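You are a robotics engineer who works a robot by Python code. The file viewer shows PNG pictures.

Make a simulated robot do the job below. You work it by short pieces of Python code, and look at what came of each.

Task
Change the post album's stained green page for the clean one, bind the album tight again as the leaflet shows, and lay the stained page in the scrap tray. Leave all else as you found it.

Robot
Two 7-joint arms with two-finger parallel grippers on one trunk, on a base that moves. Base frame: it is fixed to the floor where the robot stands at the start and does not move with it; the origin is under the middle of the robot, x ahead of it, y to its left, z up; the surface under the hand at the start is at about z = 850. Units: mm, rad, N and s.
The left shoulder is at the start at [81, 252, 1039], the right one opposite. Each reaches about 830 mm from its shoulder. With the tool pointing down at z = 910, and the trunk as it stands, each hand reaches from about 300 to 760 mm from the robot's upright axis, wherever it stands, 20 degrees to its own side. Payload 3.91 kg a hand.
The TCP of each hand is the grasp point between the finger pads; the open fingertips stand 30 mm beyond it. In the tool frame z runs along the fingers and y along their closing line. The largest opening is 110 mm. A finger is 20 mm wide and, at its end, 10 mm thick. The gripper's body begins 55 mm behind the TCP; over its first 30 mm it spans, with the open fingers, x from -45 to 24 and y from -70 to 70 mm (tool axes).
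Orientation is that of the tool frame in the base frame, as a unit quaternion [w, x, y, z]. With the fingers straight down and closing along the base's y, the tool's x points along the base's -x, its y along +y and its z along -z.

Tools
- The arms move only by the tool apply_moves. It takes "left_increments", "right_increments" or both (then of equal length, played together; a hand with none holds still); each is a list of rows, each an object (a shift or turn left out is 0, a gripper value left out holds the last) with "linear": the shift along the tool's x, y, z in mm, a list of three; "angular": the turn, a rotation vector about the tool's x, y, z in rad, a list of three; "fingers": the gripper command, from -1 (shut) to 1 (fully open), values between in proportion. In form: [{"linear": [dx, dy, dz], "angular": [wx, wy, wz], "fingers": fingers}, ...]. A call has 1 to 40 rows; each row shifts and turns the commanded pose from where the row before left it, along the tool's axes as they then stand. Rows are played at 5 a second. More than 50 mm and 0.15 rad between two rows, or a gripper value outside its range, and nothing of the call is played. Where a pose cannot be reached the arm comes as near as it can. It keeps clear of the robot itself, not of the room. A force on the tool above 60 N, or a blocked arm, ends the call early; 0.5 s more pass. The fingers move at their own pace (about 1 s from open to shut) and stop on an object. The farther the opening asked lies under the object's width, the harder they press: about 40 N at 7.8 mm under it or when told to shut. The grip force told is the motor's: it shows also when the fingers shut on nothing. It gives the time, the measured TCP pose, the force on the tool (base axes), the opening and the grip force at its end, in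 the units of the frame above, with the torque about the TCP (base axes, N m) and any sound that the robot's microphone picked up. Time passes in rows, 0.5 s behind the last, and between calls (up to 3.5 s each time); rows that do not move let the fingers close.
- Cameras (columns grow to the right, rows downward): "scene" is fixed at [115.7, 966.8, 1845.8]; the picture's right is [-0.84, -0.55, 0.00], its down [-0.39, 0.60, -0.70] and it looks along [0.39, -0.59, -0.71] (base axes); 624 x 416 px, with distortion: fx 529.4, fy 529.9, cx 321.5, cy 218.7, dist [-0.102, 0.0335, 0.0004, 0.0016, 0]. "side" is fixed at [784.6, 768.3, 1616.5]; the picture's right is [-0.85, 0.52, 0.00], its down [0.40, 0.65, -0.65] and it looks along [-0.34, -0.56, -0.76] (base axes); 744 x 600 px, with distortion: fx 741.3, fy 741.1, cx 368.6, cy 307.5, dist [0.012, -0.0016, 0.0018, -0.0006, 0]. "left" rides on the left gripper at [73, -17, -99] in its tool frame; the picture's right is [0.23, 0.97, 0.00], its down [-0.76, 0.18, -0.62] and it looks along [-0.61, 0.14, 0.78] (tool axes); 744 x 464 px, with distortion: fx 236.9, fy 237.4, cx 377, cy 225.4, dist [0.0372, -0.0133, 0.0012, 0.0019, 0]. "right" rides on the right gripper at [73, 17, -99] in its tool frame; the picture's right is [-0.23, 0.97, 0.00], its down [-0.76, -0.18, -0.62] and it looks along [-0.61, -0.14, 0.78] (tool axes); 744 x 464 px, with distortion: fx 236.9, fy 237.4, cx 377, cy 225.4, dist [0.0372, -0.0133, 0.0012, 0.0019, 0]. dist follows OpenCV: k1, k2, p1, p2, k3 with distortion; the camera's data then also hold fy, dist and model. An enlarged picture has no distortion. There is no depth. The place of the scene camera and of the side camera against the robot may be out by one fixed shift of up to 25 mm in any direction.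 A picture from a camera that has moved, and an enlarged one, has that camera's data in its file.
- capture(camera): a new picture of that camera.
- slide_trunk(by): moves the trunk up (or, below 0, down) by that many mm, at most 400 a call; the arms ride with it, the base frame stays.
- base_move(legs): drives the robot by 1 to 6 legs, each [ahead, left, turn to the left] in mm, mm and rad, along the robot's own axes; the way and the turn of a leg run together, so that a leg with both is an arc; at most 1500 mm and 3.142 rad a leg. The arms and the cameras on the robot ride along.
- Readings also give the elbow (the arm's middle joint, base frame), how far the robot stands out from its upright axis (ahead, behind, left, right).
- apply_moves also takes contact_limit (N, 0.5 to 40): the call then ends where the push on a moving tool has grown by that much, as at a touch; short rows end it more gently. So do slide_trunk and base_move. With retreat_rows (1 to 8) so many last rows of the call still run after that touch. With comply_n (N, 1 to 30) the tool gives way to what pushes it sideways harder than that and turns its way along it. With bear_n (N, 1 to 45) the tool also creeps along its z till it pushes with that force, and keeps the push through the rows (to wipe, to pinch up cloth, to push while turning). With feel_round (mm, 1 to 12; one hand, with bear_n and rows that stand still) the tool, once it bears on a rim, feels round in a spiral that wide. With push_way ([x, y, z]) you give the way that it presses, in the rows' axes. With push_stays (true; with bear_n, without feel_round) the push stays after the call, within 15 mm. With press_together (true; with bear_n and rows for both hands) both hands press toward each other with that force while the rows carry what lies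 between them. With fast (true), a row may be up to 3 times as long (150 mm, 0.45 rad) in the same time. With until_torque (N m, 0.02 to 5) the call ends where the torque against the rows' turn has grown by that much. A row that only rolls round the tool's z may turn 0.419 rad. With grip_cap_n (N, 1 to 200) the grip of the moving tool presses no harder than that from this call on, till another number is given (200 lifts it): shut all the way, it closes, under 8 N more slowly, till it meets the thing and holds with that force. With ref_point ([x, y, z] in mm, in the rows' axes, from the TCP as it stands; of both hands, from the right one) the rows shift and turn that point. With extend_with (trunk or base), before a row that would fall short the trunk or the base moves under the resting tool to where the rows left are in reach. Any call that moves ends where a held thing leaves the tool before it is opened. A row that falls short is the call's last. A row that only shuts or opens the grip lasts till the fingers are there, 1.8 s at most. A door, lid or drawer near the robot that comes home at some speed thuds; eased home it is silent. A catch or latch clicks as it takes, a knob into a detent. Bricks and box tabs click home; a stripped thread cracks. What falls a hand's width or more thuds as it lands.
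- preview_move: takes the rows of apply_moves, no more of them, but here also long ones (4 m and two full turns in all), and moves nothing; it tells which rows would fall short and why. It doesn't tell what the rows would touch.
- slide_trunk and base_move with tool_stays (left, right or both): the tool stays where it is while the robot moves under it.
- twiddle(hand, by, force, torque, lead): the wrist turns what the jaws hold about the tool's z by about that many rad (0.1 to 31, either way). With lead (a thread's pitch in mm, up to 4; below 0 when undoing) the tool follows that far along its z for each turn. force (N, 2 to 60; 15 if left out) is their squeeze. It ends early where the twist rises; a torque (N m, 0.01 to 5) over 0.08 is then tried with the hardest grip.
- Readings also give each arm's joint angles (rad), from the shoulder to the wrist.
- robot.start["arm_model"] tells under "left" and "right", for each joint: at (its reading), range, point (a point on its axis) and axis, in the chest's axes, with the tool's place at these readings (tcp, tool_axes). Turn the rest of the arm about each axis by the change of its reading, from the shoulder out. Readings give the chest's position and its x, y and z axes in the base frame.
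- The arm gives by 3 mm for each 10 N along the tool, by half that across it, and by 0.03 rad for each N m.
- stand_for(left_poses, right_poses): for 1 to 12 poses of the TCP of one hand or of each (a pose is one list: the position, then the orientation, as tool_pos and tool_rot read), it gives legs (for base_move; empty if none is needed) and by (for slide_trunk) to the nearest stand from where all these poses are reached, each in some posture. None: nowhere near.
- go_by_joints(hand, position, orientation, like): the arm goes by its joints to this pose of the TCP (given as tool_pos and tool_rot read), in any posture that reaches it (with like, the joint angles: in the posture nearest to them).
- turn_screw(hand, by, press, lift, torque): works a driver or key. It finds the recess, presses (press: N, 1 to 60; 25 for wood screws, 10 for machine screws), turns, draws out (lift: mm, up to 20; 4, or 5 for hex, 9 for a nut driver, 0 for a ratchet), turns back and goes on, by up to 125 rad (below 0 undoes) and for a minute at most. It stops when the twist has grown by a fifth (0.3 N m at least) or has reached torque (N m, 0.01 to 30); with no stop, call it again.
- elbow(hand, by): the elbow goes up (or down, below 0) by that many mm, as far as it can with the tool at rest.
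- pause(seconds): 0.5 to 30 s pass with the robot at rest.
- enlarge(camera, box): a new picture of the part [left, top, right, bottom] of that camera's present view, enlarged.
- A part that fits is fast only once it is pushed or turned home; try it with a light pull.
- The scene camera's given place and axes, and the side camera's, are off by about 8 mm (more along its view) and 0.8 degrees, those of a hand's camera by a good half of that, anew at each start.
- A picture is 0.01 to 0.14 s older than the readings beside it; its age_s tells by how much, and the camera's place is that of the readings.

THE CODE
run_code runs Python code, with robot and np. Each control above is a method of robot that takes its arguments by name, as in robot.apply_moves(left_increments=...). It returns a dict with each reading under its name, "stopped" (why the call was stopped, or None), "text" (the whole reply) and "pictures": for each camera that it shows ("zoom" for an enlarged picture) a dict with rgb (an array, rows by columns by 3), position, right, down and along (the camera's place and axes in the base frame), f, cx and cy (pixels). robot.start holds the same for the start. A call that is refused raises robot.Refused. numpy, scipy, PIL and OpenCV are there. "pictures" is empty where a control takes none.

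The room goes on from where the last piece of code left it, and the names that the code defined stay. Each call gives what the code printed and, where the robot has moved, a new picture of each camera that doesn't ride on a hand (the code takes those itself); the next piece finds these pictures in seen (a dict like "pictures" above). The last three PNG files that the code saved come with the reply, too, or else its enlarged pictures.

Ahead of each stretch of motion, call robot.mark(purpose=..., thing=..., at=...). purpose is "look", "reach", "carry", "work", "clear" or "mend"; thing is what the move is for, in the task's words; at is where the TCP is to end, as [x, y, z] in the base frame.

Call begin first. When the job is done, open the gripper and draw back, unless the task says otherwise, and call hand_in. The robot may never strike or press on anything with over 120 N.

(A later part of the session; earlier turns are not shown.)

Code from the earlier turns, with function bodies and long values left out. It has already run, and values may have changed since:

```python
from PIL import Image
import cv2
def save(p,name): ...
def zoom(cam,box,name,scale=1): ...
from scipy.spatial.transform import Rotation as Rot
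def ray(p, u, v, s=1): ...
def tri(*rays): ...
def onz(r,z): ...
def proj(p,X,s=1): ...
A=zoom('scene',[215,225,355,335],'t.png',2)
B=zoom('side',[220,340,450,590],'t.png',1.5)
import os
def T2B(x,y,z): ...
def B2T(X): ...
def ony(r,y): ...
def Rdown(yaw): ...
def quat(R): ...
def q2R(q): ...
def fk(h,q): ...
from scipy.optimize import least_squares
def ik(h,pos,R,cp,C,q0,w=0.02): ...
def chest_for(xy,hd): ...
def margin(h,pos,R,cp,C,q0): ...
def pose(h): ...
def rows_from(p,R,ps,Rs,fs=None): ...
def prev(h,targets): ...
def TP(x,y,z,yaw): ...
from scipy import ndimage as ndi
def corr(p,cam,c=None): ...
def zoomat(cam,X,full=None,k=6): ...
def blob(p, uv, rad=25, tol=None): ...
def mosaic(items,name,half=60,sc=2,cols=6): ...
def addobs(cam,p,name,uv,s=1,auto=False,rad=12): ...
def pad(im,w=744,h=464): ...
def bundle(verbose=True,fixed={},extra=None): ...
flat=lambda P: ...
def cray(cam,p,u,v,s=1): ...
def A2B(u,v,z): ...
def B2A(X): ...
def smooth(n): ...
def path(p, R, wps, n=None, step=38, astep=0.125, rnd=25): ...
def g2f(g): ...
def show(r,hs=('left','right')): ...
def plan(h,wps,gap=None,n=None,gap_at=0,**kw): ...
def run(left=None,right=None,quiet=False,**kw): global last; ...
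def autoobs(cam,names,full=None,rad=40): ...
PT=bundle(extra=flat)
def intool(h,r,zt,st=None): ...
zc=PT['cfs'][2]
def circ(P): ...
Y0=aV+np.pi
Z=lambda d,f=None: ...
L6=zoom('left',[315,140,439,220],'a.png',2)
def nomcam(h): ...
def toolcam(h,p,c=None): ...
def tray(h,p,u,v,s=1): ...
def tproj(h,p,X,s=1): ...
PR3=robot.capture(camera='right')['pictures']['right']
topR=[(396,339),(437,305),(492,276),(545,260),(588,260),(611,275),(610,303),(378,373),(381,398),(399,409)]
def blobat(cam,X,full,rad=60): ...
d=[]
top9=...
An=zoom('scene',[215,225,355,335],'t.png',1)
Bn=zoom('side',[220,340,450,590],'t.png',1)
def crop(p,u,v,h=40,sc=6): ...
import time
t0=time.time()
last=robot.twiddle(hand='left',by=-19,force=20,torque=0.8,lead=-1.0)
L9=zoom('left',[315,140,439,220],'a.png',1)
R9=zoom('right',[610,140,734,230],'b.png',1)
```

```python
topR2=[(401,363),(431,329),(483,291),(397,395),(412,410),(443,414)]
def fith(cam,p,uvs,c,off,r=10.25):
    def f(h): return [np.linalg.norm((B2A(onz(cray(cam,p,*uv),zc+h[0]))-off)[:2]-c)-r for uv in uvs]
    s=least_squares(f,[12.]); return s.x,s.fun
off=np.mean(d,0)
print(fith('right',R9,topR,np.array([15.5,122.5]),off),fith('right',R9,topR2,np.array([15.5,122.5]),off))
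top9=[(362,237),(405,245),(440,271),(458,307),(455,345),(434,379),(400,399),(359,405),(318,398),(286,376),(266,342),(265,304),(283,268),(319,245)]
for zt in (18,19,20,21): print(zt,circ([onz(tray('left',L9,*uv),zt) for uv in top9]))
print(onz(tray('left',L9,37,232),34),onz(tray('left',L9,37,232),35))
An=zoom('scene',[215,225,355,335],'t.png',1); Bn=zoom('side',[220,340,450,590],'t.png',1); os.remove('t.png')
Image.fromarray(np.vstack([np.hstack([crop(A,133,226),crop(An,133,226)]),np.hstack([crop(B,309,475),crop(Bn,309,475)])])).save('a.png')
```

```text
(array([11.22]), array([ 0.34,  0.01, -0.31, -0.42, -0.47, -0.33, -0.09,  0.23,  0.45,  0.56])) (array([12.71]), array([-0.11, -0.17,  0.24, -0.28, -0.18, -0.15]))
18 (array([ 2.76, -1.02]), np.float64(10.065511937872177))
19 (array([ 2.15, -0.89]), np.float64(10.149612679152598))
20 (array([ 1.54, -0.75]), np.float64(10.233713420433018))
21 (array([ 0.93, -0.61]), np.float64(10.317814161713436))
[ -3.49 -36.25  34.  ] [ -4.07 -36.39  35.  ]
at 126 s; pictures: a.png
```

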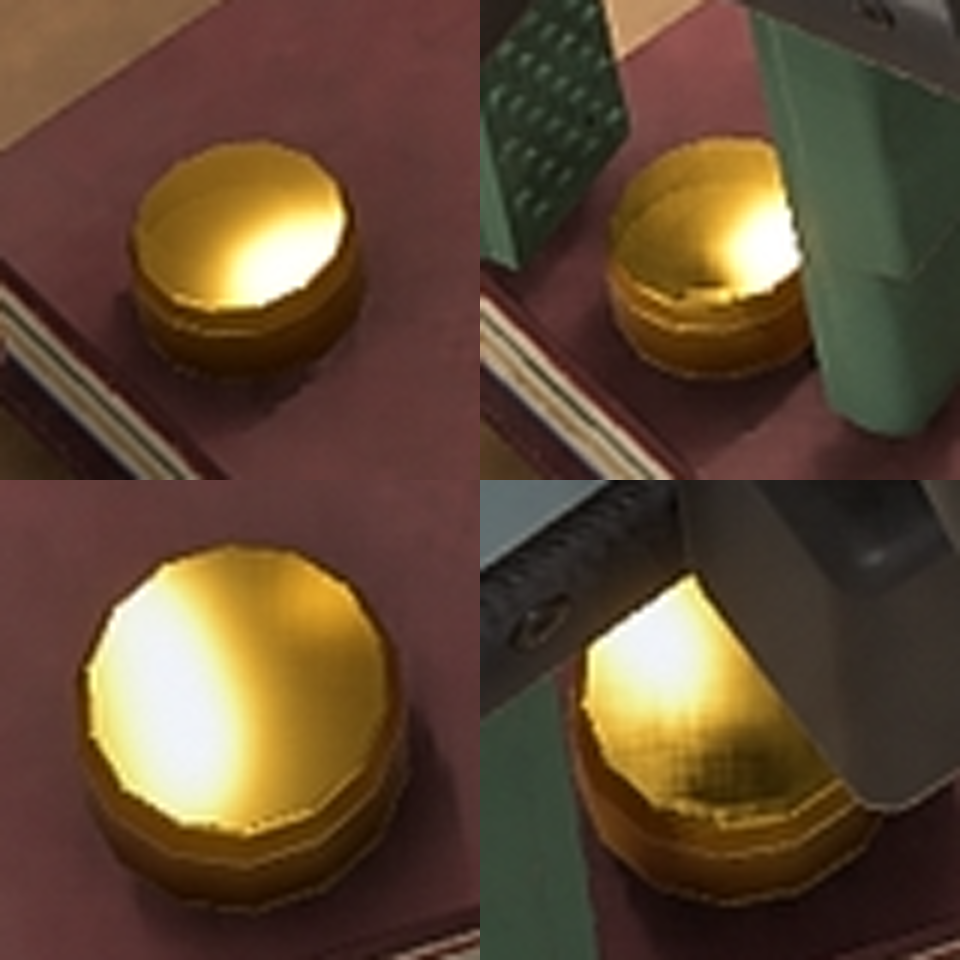

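```python
def roll(total,dz=0,shift=(0,0),mx=0.40,gap=None):
    n=int(np.ceil(abs(total)/mx))+1; w=np.ones(n); w[0]=w[-1]=0.5; w/=w.sum()
    rows=[{'angular':[0,0,float(total*x)]} for x in w]
    if dz:
        for r_,x in zip(rows,w): r_['linear']=[0,0,float(dz*x)]
    if gap is not None: rows[0]['fingers']=g2f(gap)
    return rows
rows=[{'linear':[1.3,-0.7,0.5],'angular':[0,0,0.14]}]+roll(5.4)
print(robot.preview_move(left_increments=rows)['text'])
run(left=rows); show(last,['right'])
L9=zoom('left',[315,140,439,220],'a.png',1)
```

```text
every row is in reach
t 130.0 stopped: None
  left [668.9 469.7 914.4] A [ 13.97 120.87 914.4 ] yawA 61.27 tilt [0.58 0.03] F [0.1, -1.4, 0.7] T [0.03, 0.0, 0.01] gap 35.1 grip 0.0 q [-0.79  2.48  1.52  1.89  1.75 -1.58 -2.56]
  >> left joints allow a turn about the tool's z of: [0.349, -5.585]
t 130.0 stopped: None
  right [586.1 301.6 910. ] A [196.2   77.21 910.  ] yawA -89.65 tilt [-0.13  0.1 ] F [-1.2, 0.6, 15.3] T [0.07, 0.12, 0.01] gap 5.5 grip 0.2 q [ 2.35  0.33 -1.59  1.94  1.76 -1.54  1.75]
  >> left joints allow a turn about the tool's z of: [0.349, -5.585]
at 130 s; pictures: scene, side, a.png
```

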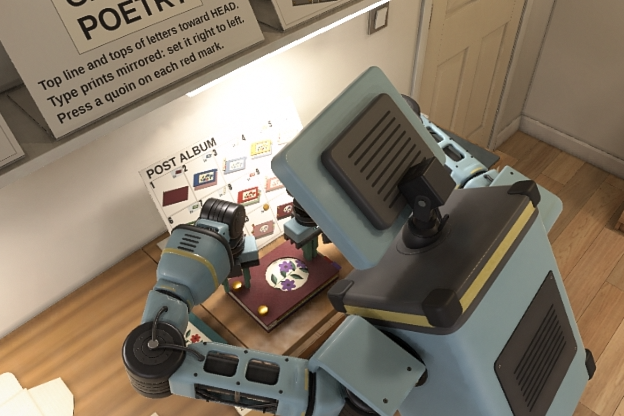

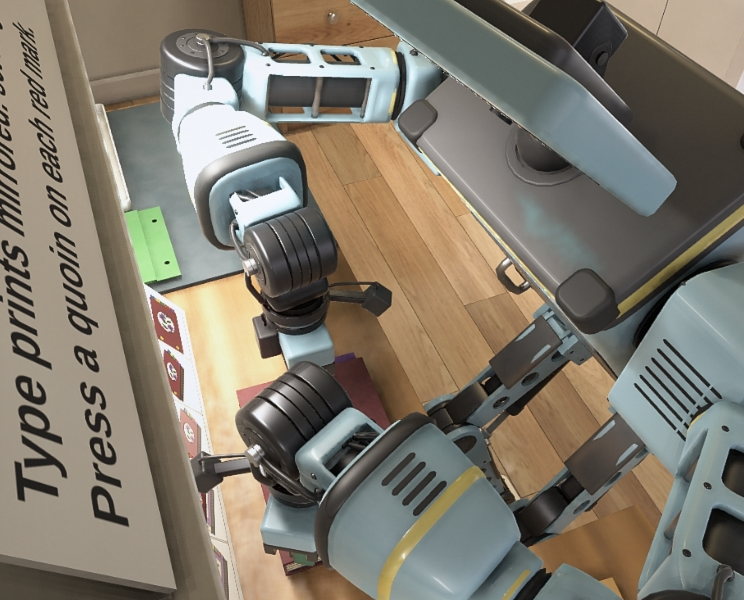

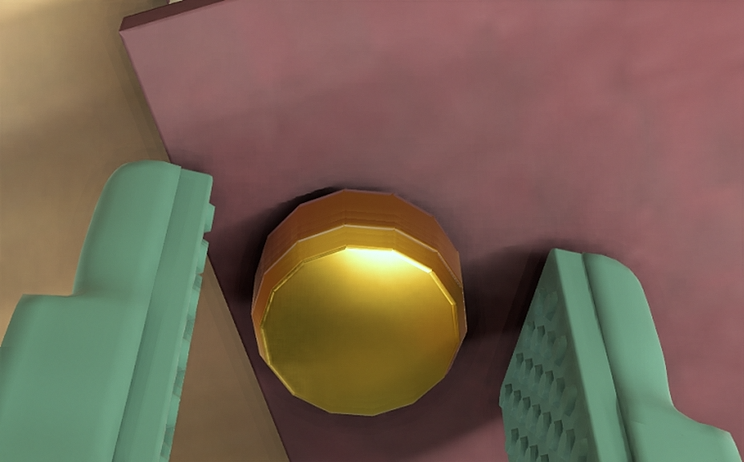

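```python
def knobmask(p):
    im=cv2.GaussianBlur(p['rgb'],(0,0),0.8).astype(float); R_,G_,B_=im[...,0],im[...,1],im[...,2]
    m=((B_<0.42*R_)&(R_>45)&(R_>=G_*0.95))|((R_>225)&(G_>215))
    m=ndi.binary_opening(m,iterations=2); m=ndi.binary_closing(m,iterations=4); m=ndi.binary_fill_holes(m)
    lab,n=ndi.label(m); c=lab[300,365] if lab[300,365] else np.argmax(np.bincount(lab.ravel())[1:])+1
    return lab==c
def knobfit(p,h='left',z0=19.5,zs=0.7,draw=None):
    m=knobmask(p).astype(np.uint8); cnt=max(cv2.findContours(m,cv2.RETR_EXTERNAL,cv2.CHAIN_APPROX_NONE)[0],key=len)[::4,0].astype(float)
    a=np.linspace(0,2*np.pi,48,endpoint=False); ring=lambda r,z: np.c_[r*np.cos(a),r*np.sin(a),np.full(48,z)]
    Mo=np.vstack([ring(10.12,0),ring(10.85,3.0),ring(10.85,11.0)])
    def hull(x): return cv2.convexHull(tproj(h,p,Mo+x).astype(np.float32))
    def f(x):
        H=hull(x); return np.r_[[cv2.pointPolygonTest(H,(float(u),float(v)),True) for u,v in cnt],(x[2]-z0)/zs*3]
    s=least_squares(f,[0.5,0.5,z0],diff_step=1e-2,loss='soft_l1',f_scale=2)
    if draw:
        im=p['rgb'].copy(); cv2.polylines(im,[hull(s.x).astype(np.int32)],True,(0,255,255),1)
        for u,v in cnt: im[int(v),int(u)]=(255,0,0)
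        Image.fromarray(im).save(draw)
    return s.x,np.median(np.abs(s.fun))
print(knobfit(L6),knobfit(L9,draw='a.png'))
```

```text
(array([-2.84,  0.09, 21.26]), np.float64(1.8960387051419993)) (array([ 0.45, -0.75, 19.75]), np.float64(1.3375617064206904))
at 130 s; pictures: a.png
```

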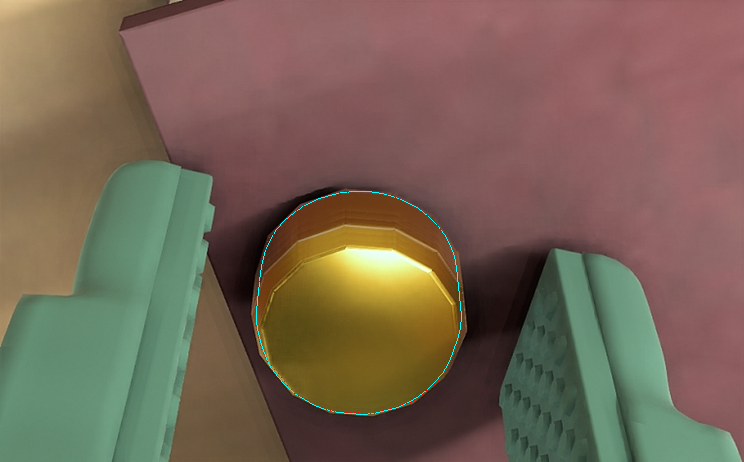

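```python
def knobfit(p,h='left',z0=19.5,zs=0.3,draw=None):
    m=knobmask(p).astype(np.uint8); cnt=max(cv2.findContours(m,cv2.RETR_EXTERNAL,cv2.CHAIN_APPROX_NONE)[0],key=len)[::4,0].astype(float)
    a=np.linspace(0,2*np.pi,48,endpoint=False); ring=lambda r,z: np.c_[r*np.cos(a),r*np.sin(a),np.full(48,z)]
    Mo=np.vstack([ring(10.1,0),ring(11.15,2.8),ring(11.15,10.5)])
    def hull(x): return cv2.convexHull(tproj(h,p,Mo+x).astype(np.float32))
    def f(x):
        H=hull(x); return np.r_[[cv2.pointPolygonTest(H,(float(u),float(v)),True) for u,v in cnt],(x[2]-z0)/zs*3]
    s=least_squares(f,[0.5,0.5,z0],diff_step=1e-2,loss='soft_l1',f_scale=2)
    if draw:
        im=p['rgb'].copy(); cv2.polylines(im,[hull(s.x).astype(np.int32)],True,(0,255,255),1)
        for u,v in cnt: im[int(v),int(u)]=(255,0,0)
        Image.fromarray(im).save(draw)
    return s.x,np.median(np.abs(s.fun))
print(knobfit(L6,z0=19),knobfit(L9))
rows=[{'linear':[0.5,-0.75,0],'fingers':g2f(26)},{'fingers':-1.0}]
rr=roll(-5.3,dz=-0.85)
try: print(robot.preview_move(left_increments=rows+rr)['text'])
except robot.Refused as e: print(e)
run(left=rows+rr+[Z(-0.8),Z(0),Z(0),Z(0)],grip_cap_n=20); show(last,['right'])
L9=zoom('left',[315,140,439,220],'a.png',1); R9=zoom('right',[610,140,734,230],'b.png',1)
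```

```text
(array([-3.75,  0.29, 22.62]), np.float64(1.1255415949539438)) (array([-0.25, -0.58, 20.84]), np.float64(0.6575571758254865))
every row is in reach
t 134.8 stopped: None
  left [669.6 467.8 916.2] A [ 15.67 121.97 916.2 ] yawA 5.04 tilt [ 0.67 -0.06] F [-1.1, -2.6, 0.1] T [-0.03, 0.0, 0.01] gap 21.7 grip 19.3 q [-0.45  2.56  1.1   1.88  1.96 -1.3   2.65]
  >> left joints allow a turn about the tool's z of: [5.76, -0.349]
t 134.8 stopped: None
  right [586.3 301.2 910. ] A [196.54  77.49 910.  ] yawA -89.77 tilt [-0.13  0.1 ] F [0.0, 0.0, 13.8] T [0.0, 0.02, -0.06] gap 5.5 grip 0.1 q [ 2.35  0.33 -1.59  1.94  1.76 -1.55  1.75]
  >> left joints allow a turn about the tool's z of: [5.76, -0.349]
at 135 s; pictures: scene, side, a.png, b.png
```

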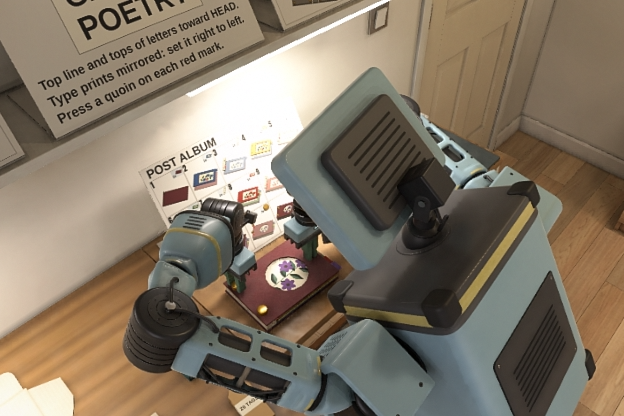

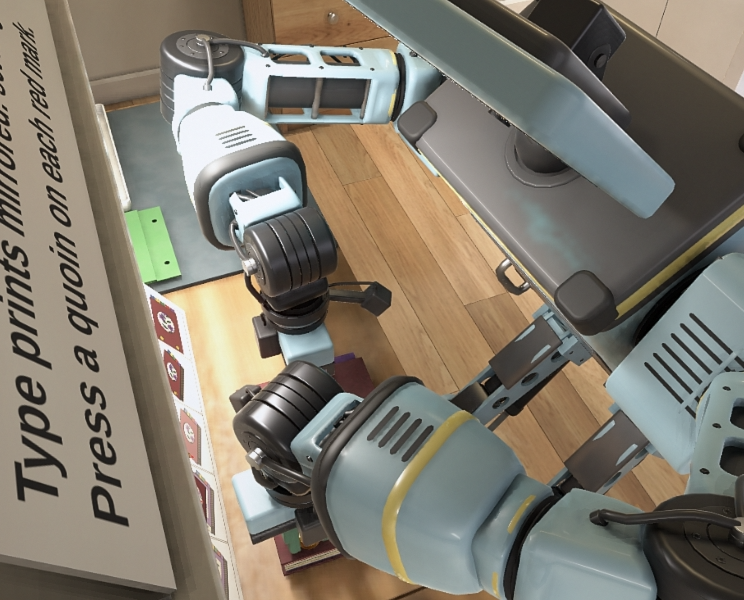

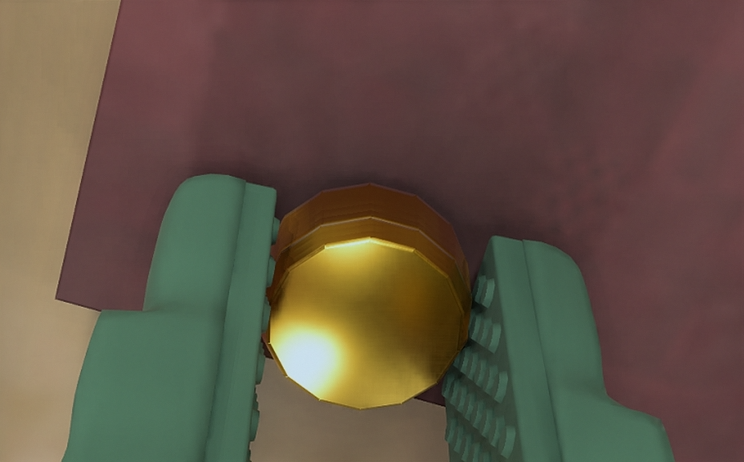

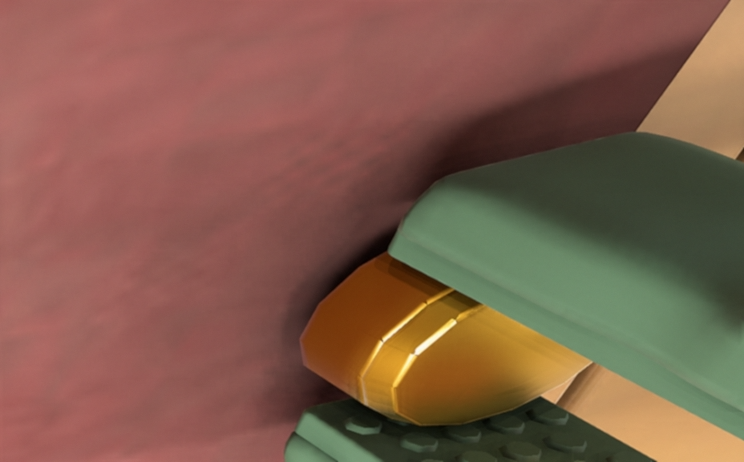

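```python
run(left=[Z(-0.6)]*6+[Z(0),Z(0)],contact_limit=2.5)
L9=zoom('left',[315,140,439,220],'a.png',1); R9=zoom('right',[610,140,734,230],'b.png',1)
```

```text
t 135.9 stopped: stopped in row 3 (left hand): the force on the tool changed by as much as was asked; the commanded pose now lies on the row's line, as far along as the tool got
  left [669.5 467.8 916.2] A [ 15.69 121.88 916.2 ] yawA 5.04 tilt [0.64 0.1 ] F [1.7, -1.5, 0.5] T [-0.05, -0.03, -0.01] gap 21.7 grip 20.0 q [-0.45  2.56  1.1   1.88  1.96 -1.3   2.65]
  >> left joints allow a turn about the tool's z of: [5.76, -0.349]
  >> stopped in row 3 (left hand): the force on the tool changed by as much as was asked; the commanded pose now lies on the row's line, as far along as the tool got
at 136 s; pictures: scene, side, a.png, b.png
```

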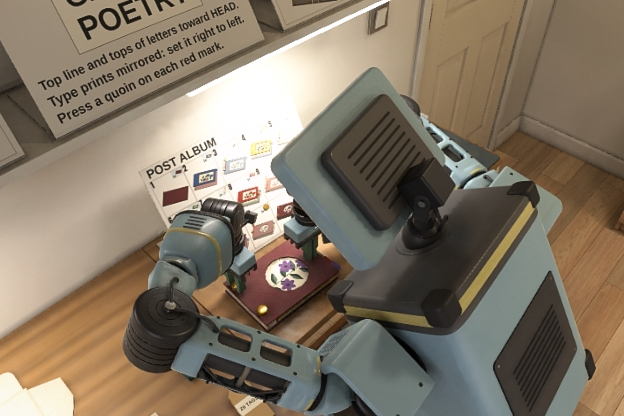

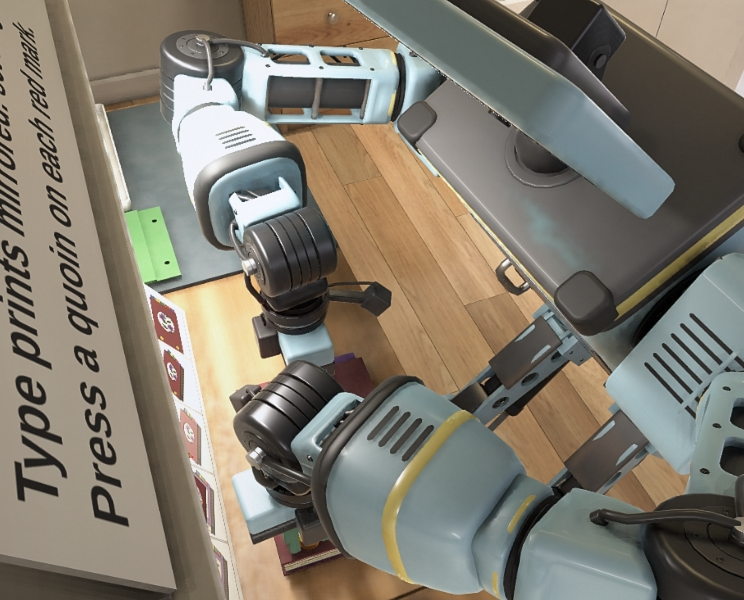

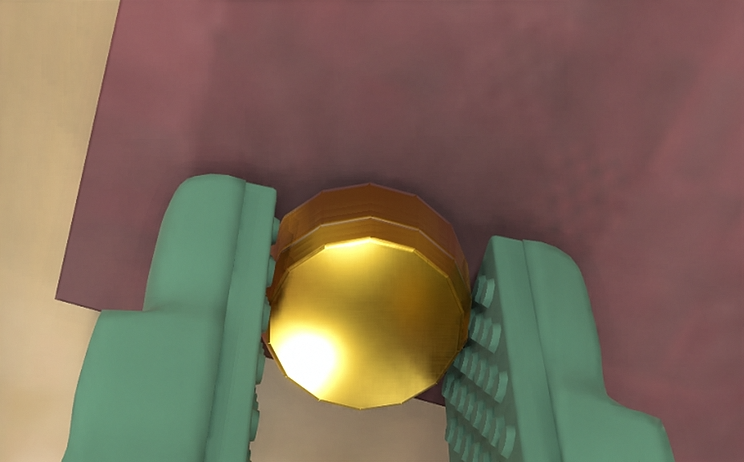

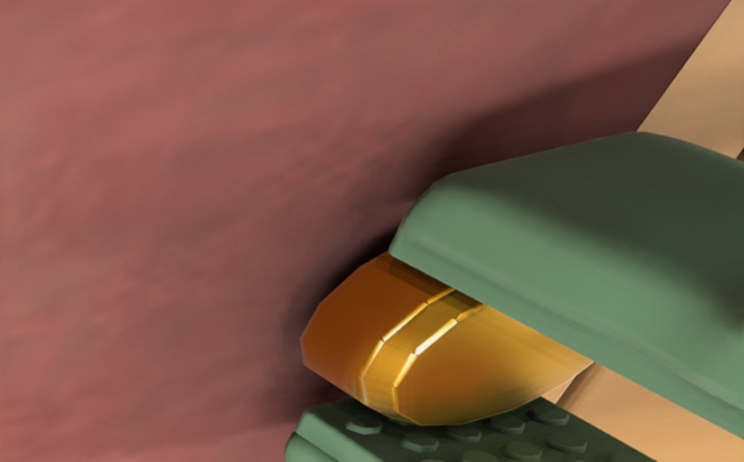

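```python
def undo_stroke(back=5.3,fwd=5.3,z0=20):
    global L9
    run(left=[{'fingers':g2f(32)}]+roll(back),quiet=True)
    L9=zoom('left',[315,140,439,220],'a.png',1); k,e=knobfit(L9,z0=z0); print('knob',k,e)
    dx=k[0]+0.6*(k[2]-z0); dy=k[1]-0.14*(k[2]-z0); print('corr',dx,dy)
    if e>2 or abs(dx)>3 or abs(dy)>3: print('check'); return
    run(left=[{'linear':[float(0.8*dx),float(0.8*dy),0],'fingers':g2f(26)},{'fingers':-1.0}]+roll(-fwd,dz=-fwd/6.283),grip_cap_n=20)
    run(left=[Z(-0.7)]*6+[Z(0),Z(0)],contact_limit=3)
undo_stroke()
L9=zoom('left',[315,140,439,220],'a.png',1); R9=zoom('right',[610,140,734,230],'b.png',1)
```

```text
knob [ 0.19  0.62 22.13] 0.7872855260549573
corr 1.4667229810189049 0.3227872956515187
t 144.0 stopped: None
  left [670.4 468.3 917. ] A [ 15.01 122.64 917.  ] yawA 5.04 tilt [0.73 0.03] F [1.1, 0.6, -0.9] T [0.06, -0.03, -0.02] gap 21.6 grip 19.3 q [-0.48  2.54  1.16  1.88  1.94 -1.34  2.67]
  >> left joints allow a turn about the tool's z of: [5.76, -0.349]
t 145.7 stopped: None
  left [671.2 467.9 922.8] A [ 15.22 123.51 922.8 ] yawA 4.88 tilt [0.57 0.01] F [-0.1, -0.4, 0.1] T [0.0, 0.06, 0.01] gap 21.6 grip 19.5 q [-0.48  2.55  1.16  1.87  1.95 -1.35  2.66]
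  >> left joints allow a turn about the tool's z of: [5.76, -0.349]
at 146 s; pictures: scene, side, a.png, b.png
```

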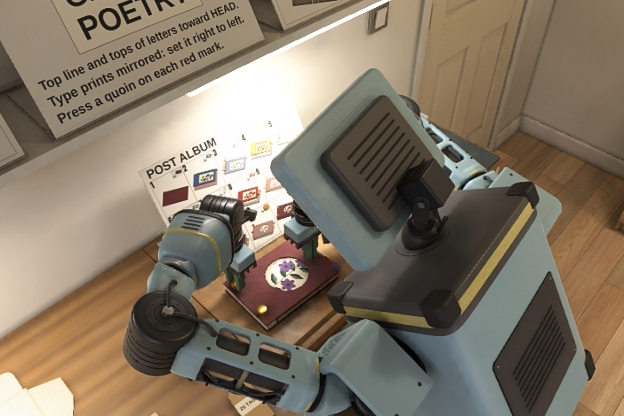

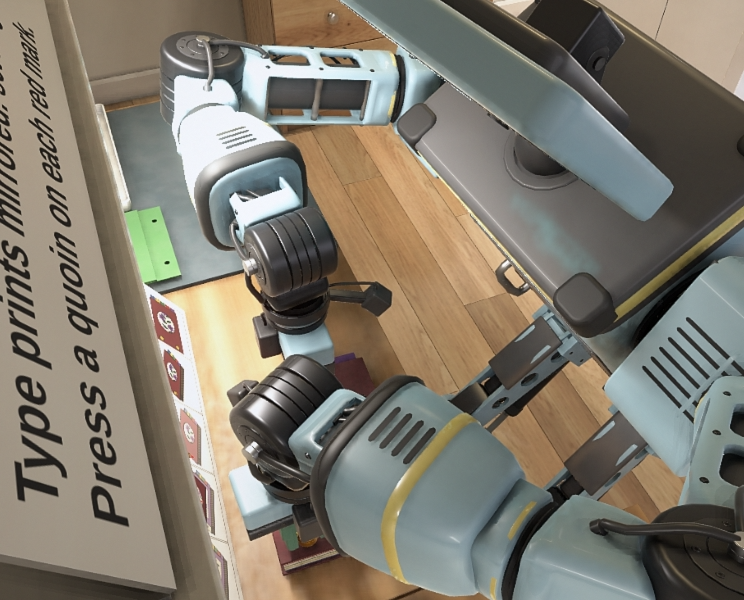

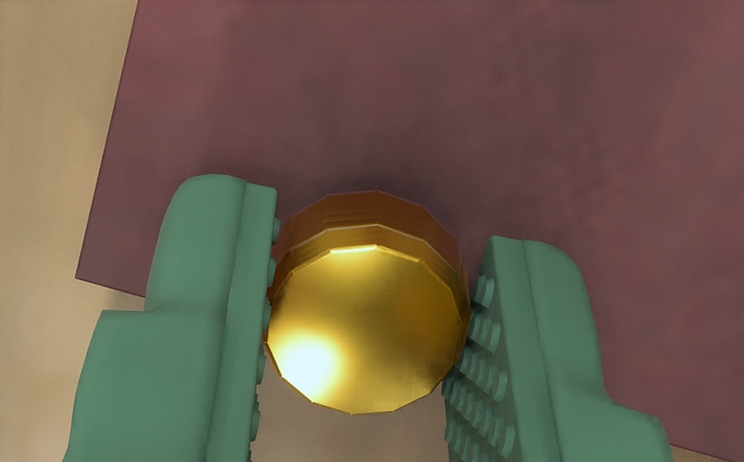

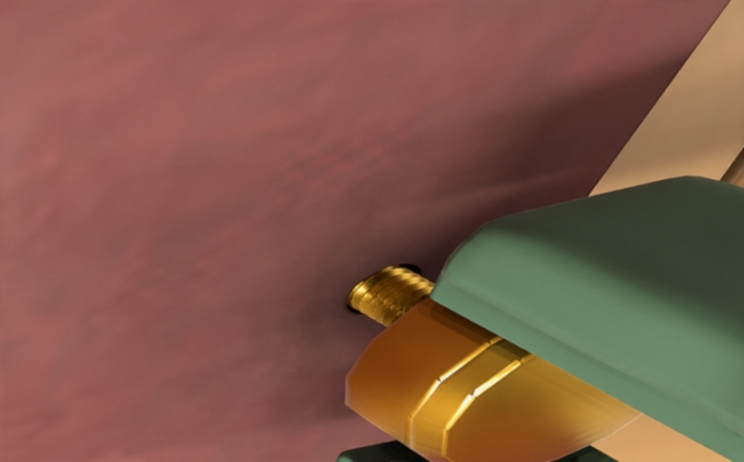

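```python
robot.mark(purpose='carry',thing='far knob',at=list(T2B(447,690,882)))
run(left=[Z(-5),Z(-9),Z(-9)])
R9=zoom('right',[610,140,744,260],'b.png',2)
```

```text
t 146.7 stopped: None
  left [669.3 468.9 944.7] A [ 14.66 121.44 944.7 ] yawA 4.88 tilt [0.57 0.01] F [0.5, -0.2, 0.1] T [0.01, -0.02, -0.02] gap 21.6 grip 19.6 q [-0.46  2.54  1.2   1.86  1.98 -1.4   2.65]
  >> left joints allow a turn about the tool's z of: [5.76, -0.349]
at 147 s; pictures: scene, side, b.png
```

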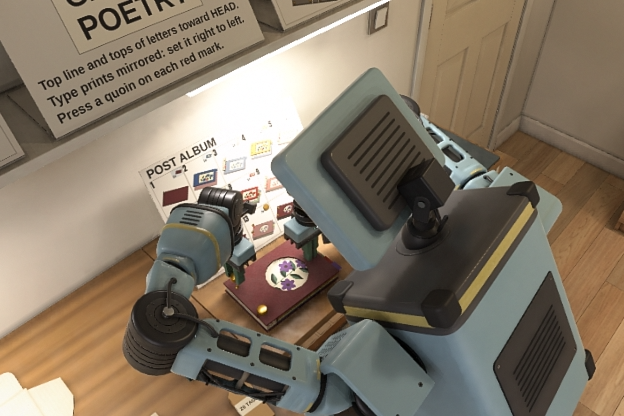

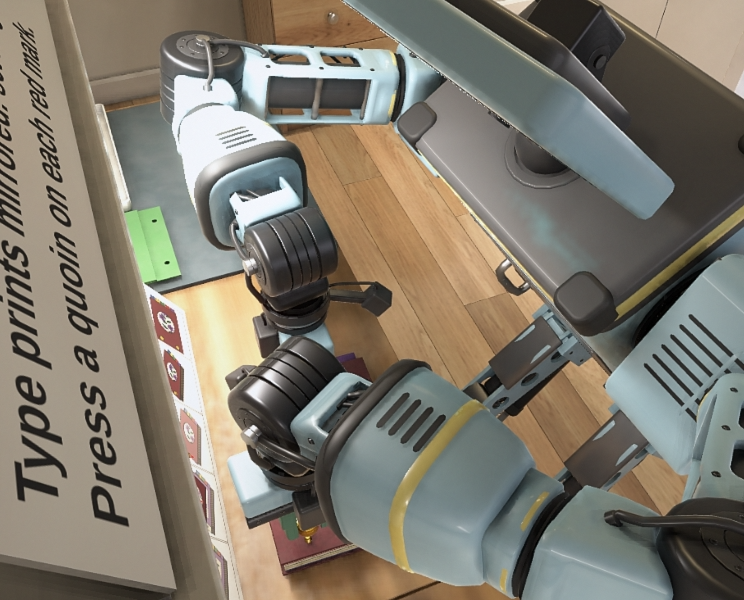

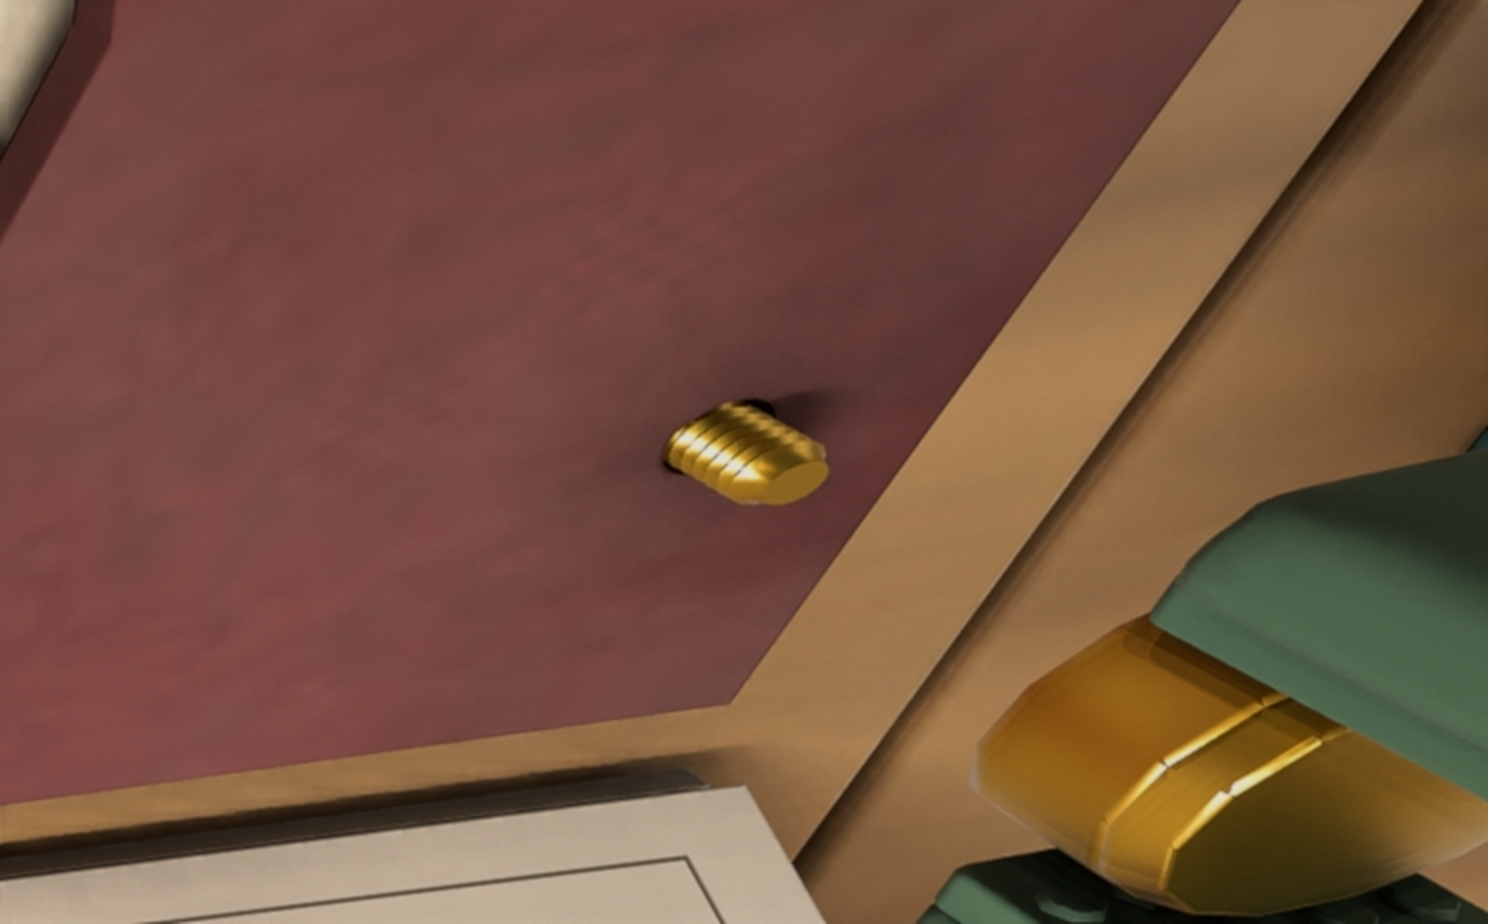

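```python
KP=T2B(445,692,0)
rows=plan('left',[(KP+[15,-12,935],Rdown(Y0)),(KP+[0,0,886],Rdown(Y0))]); print(len(rows),robot.preview_move(left_increments=rows)['text'])
run(left=rows)
run(left=[Z(1.0)]*8,contact_limit=2.5)
PL3=robot.capture(camera='left')['pictures']['left']; save(PL3,'a.png')
```

```text
20 every row is in reach
t 149.6 stopped: stopped in row 13 (left hand): the held thing left the tool; the commanded pose is now the measured one
  left [613.8 546.  938.3] A [-48.29  50.29 938.3 ] yawA -54.18 tilt [0.42 0.19] F [0.4, 0.1, 0.1] T [0.06, 0.01, 0.0] gap 0.0 grip 31.2 q [-0.45  2.23  1.24  2.15  1.9  -1.48  1.66]
  >> left joints allow a turn about the tool's z of: [4.712, -1.396]
  >> stopped in row 13 (left hand): the held thing left the tool; the commanded pose is now the measured one
t 151.5 stopped: None
  left [611.3 546.1 931.4] A [-47.84  47.83 931.4 ] yawA -54.18 tilt [0.42 0.19] F [0.4, -0.6, 0.2] T [0.02, 0.0, -0.04] gap 0.0 grip 30.8 q [-0.46  2.23  1.23  2.16  1.88 -1.46  1.66]
  >> left joints allow a turn about the tool's z of: [4.712, -1.396]
at 151 s; pictures: scene, side, a.png
```

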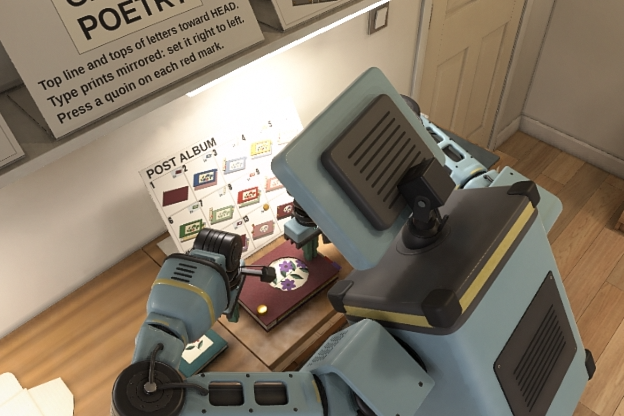

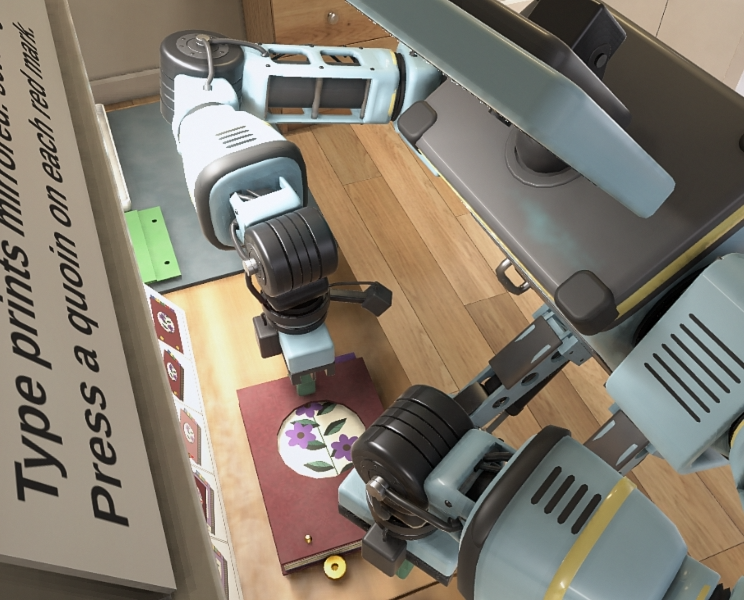

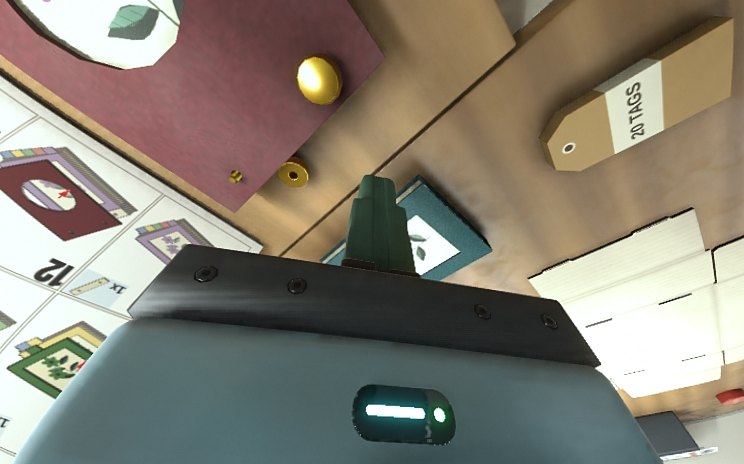

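```python
Bk=zoom('side',[275,520,399,600],'a.png',1.5)
Lk=zoom('left',[215,135,339,215],'b.png',2)
print(last['text'])
```

```text
time: 151.5
left_tool_pos: [611.3, 546.1, 931.4]
left_tool_rot: [0.0, -0.2, 0.98, -0.004]
left_contact_force: [0.4, -0.6, 0.2]
left_ft_torque: [0.02, 0.0, -0.04]
left_finger_gap: 0.0
left_grip_force: 30.8
left_joint angles: [-0.463, 2.232, 1.232, 2.161, 1.878, -1.463, 1.662]
left_elbow: [487.0, 829.3, 1143.3]
right_tool_pos: [585.7, 301.4, 910.0]
right_tool_rot: [0.002, 0.11, 0.994, 0.001]
right_contact_force: [-0.3, 0.0, 14.2]
right_still pressing with: 14
right_ft_torque: [-0.01, 0.03, -0.03]
right_finger_gap: 5.5
right_grip_force: 0.1
right_joint angles: [2.351, 0.328, -1.587, 1.939, 1.756, -1.546, 1.752]
right_elbow: [543.1, -2.6, 1098.3]
left joints allow a turn about the tool's z of: [4.712, -1.396]
trunk travel left (down, up): [-300.0, 214.0]
robot x, y, heading: [170.9, 355.4, -0.076]
stands out: [480.0, 316.0, 569.0, 385.0]
chest position: [235.1, 351.4, 1050.9]
chest axes: [[0.8306, -0.0635, -0.5532], [0.0762, 0.9971, 0.0], [0.5516, -0.0421, 0.8331]]
at 151 s; pictures: a.png, b.png
```

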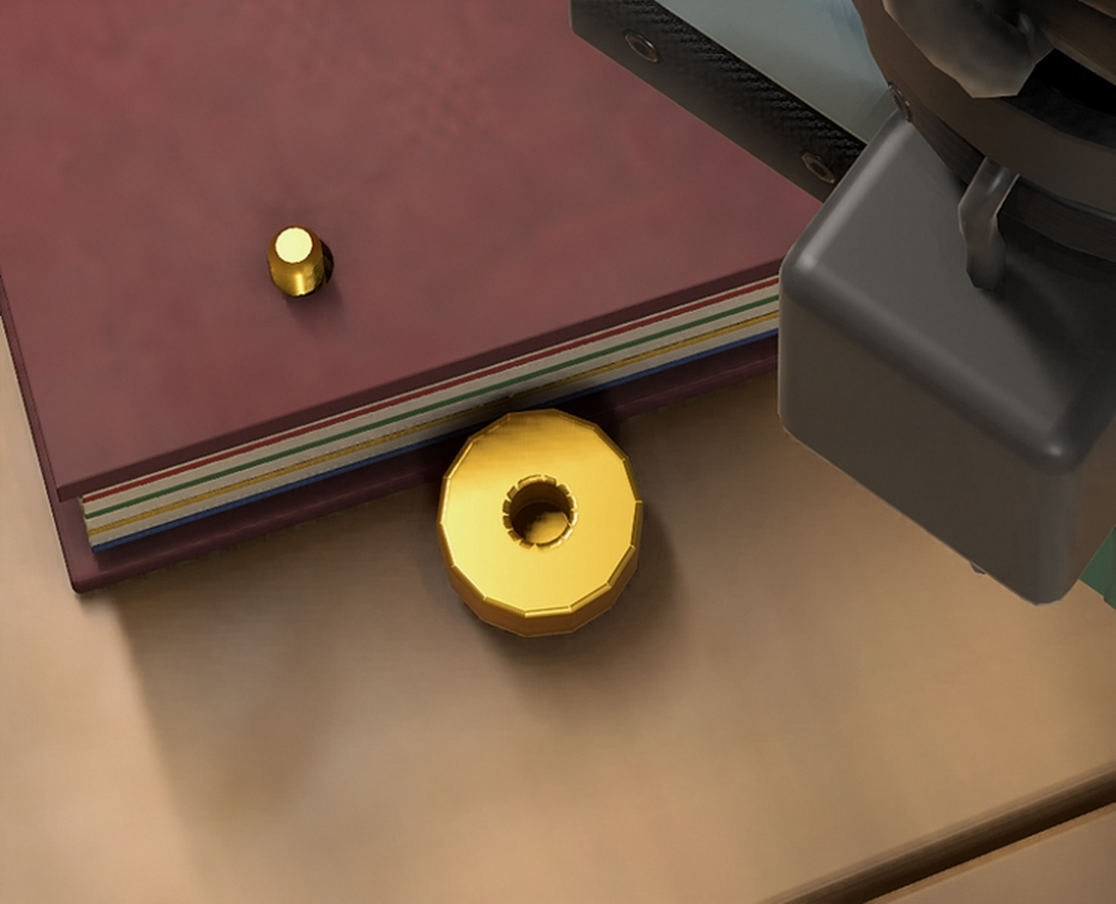

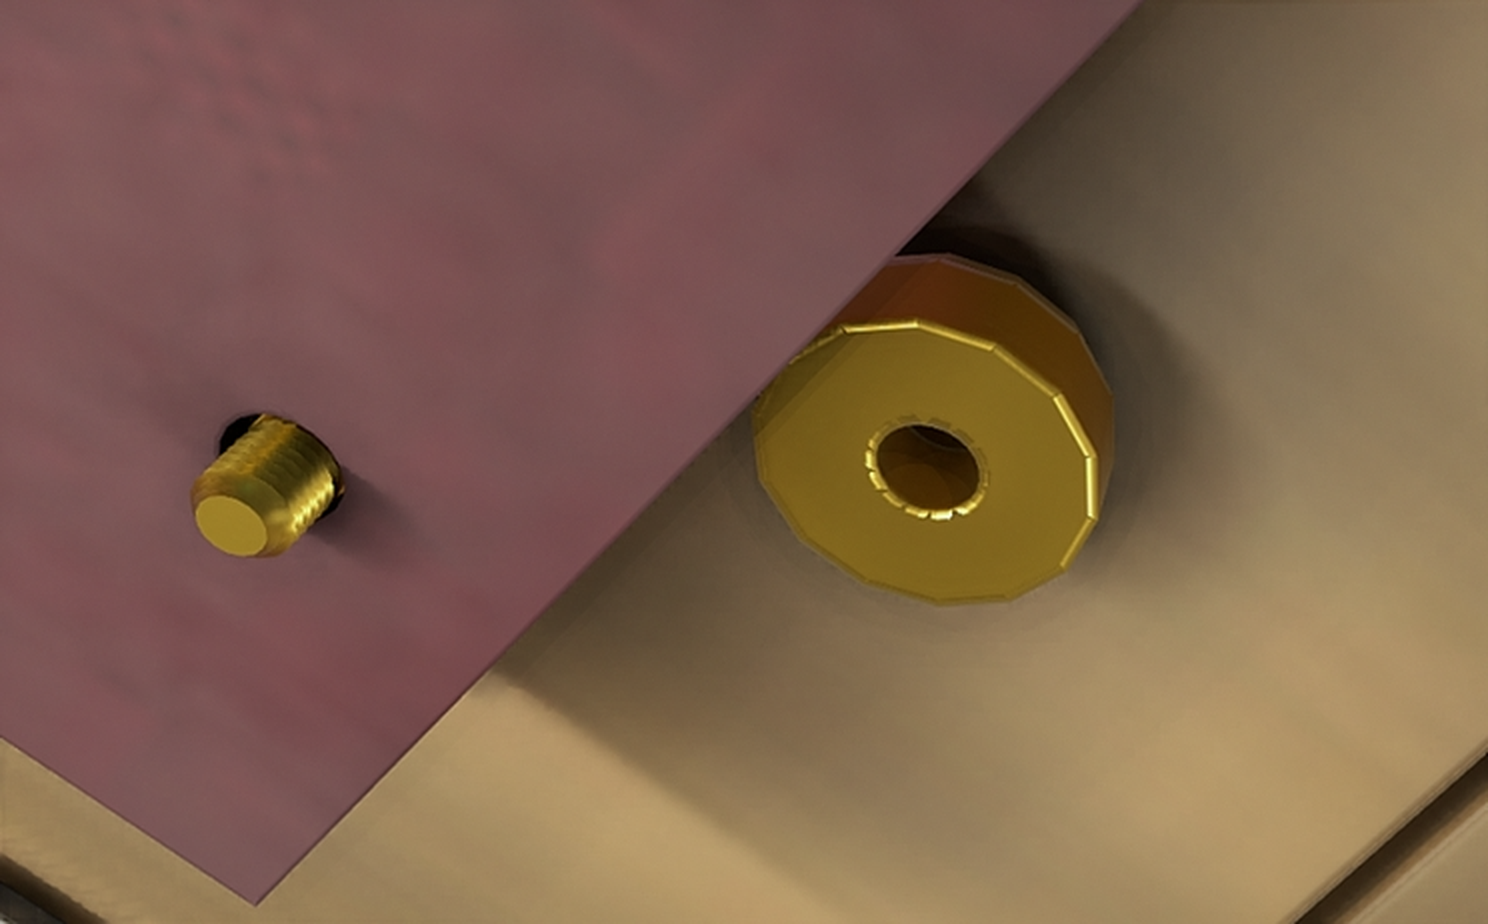

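```python
KF=tri(cray('side',Bk,540,512,1.5),cray('left',Lk,928,469,2)); print(B2A(KF[0]),KF[1])
PF=tri(cray('side',Bk,294,244,1.5),cray('left',Lk,231,526,2)); print('post',B2A(PF[0]),PF[1])
print('corner side',B2A(onz(cray('side',Bk,56,489,1.5),zc)), 'post side',B2A(onz(cray('side',Bk,294,244,1.5),zc+7)))
def spin_path(h,wps,dyaw,n,gap=None):
    # translation through wps, tool ends vertical with yaw changed by dyaw (base z, may exceed pi)
    p,R=pose(h); y0_=np.arctan2(R[1,0],R[0,0]); ps,_=path(p,R,[(w,R) for w in wps],n)
    t=np.arange(1,n+1)/n; a=0.15
    e=np.where(t<a,t*t/(2*a*(1-a)),np.where(t>1-a,1-(1-t)**2/(2*a*(1-a)),(t-a/2)/(1-a)))
    tv=Rot.from_matrix(R@Rdown(y0_).T).as_rotvec()
    Rs=[Rot.from_rotvec(tv*(1-x)).as_matrix()@Rdown(y0_+dyaw*x) for x in e]
    fs=[None]*n
    if gap is not None: fs[0]=g2f(gap)
    return rows_from(p,R,ps,Rs,fs)
robot.mark(purpose='reach',thing='near knob of the album',at=list(A2B(15.5,32,911)))
rows=spin_path('left',[A2B(-10,38,938),A2B(15.5,32,926)],-4.2,14,gap=36)
print(robot.preview_move(left_increments=rows)['text'])
run(left=rows,fast=True)
L9=zoom('left',[315,125,439,205],'a.png',1); print(knobfit(L9,z0=926-890.7,draw='a.png'))
```

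```text
[-12.29 104.6  863.51] [0.5, 0.5]
post [ 15.48 123.34 887.73] [0.2, 0.2]
corner side [  0.43 154.82 879.54] post side [ 15.83 123.21 886.54]
every row is in reach
t 154.6 stopped: None
  left [580.4 488.4 925.4] A [ 15.26  30.43 925.4 ] yawA 64.57 tilt [-0.11  0.01] F [0.0, 0.1, 0.2] T [-0.01, -0.02, 0.03] gap 35.7 grip 0.1 q [-0.75  2.37  1.58  2.22  1.8  -1.61 -2.28]
  >> left joints allow a turn about the tool's z of: [0.698, -5.411]
(array([ 1.33, -1.41, 35.  ]), np.float64(0.6903718528031098))
at 155 s; pictures: scene, side, a.png
```

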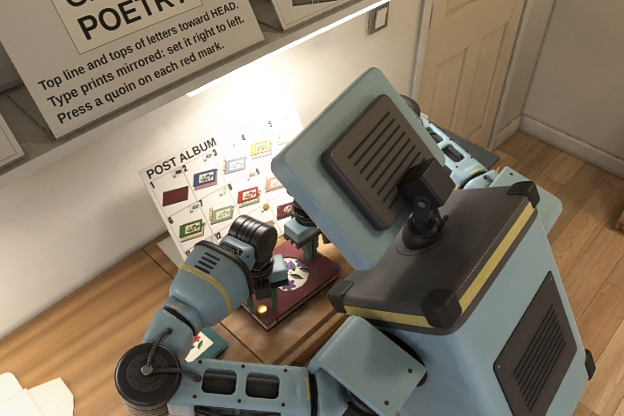

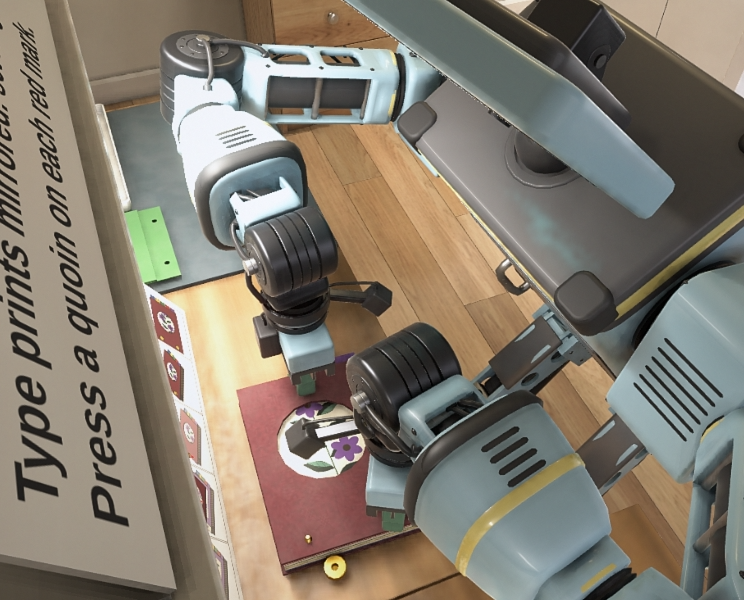

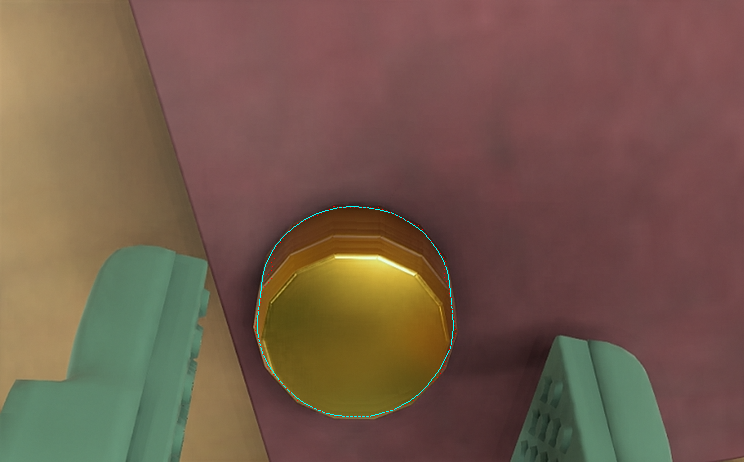

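```python
run(left=[{'linear':[0.9,-0.9,6]},{'linear':[0.4,-0.5,6],'angular':[0,0,0.14],'fingers':g2f(29)},{'linear':[0,0,3],'angular':[0,0,0.14]}],quiet=False)
L9=zoom('left',[315,140,439,220],'a.png',1); k,e=knobfit(L9,z0=20); print(k,e)
dx=k[0]+0.6*(k[2]-20); dy=k[1]-0.14*(k[2]-20); print(dx,dy)
assert abs(dx)<2.5 and abs(dy)<2.5
robot.mark(purpose='work',thing='near knob of the album (unscrew)',at=list(A2B(15.5,32,916)))
run(left=[{'linear':[float(0.7*dx),float(0.8*dy),0]},{'fingers':-1.0}]+[{'angular':[0,0,-0.1]}]*4,grip_cap_n=40,until_torque=0.7); show(last,['right'])
L9=zoom('left',[315,140,439,220],'b.png',1)
```

```text
t 155.9 stopped: None
  left [584.  489.9 911.2] A [ 13.    33.61 911.2 ] yawA 48.64 tilt [-0.11  0.03] F [-0.1, 0.1, 0.5] T [0.0, 0.01, -0.05] gap 28.9 grip 0.2 q [-0.8   2.36  1.58  2.22  1.76 -1.6  -2.56]
  >> left joints allow a turn about the tool's z of: [0.349, -5.76]
[ 0.01  0.98 19.82] 0.8677475189066783
-0.09497417949544605 1.0049383117465491
t 157.5 stopped: None
  left [584.8 486.9 911.4] A [ 15.75  35.05 911.4 ] yawA 71.53 tilt [-0.11  0.12] F [3.1, 2.1, 0.1] T [0.12, -0.12, -0.21] gap 21.0 grip 40.4 q [-0.77  2.37  1.54  2.22  1.77 -1.58 -2.16]
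  >> left joints allow a turn about the tool's z of: [0.873, -5.236]
t 157.5 stopped: None
  right [585.8 301.4 910. ] A [196.46  76.96 910.  ] yawA -89.65 tilt [-0.13  0.1 ] F [0.0, -0.8, 15.0] T [0.03, 0.06, 0.03] gap 5.5 grip 0.0 q [ 2.35  0.33 -1.59  1.94  1.76 -1.55  1.75]
  >> left joints allow a turn about the tool's z of: [0.873, -5.236]
at 158 s; pictures: scene, side, a.png, b.png
```

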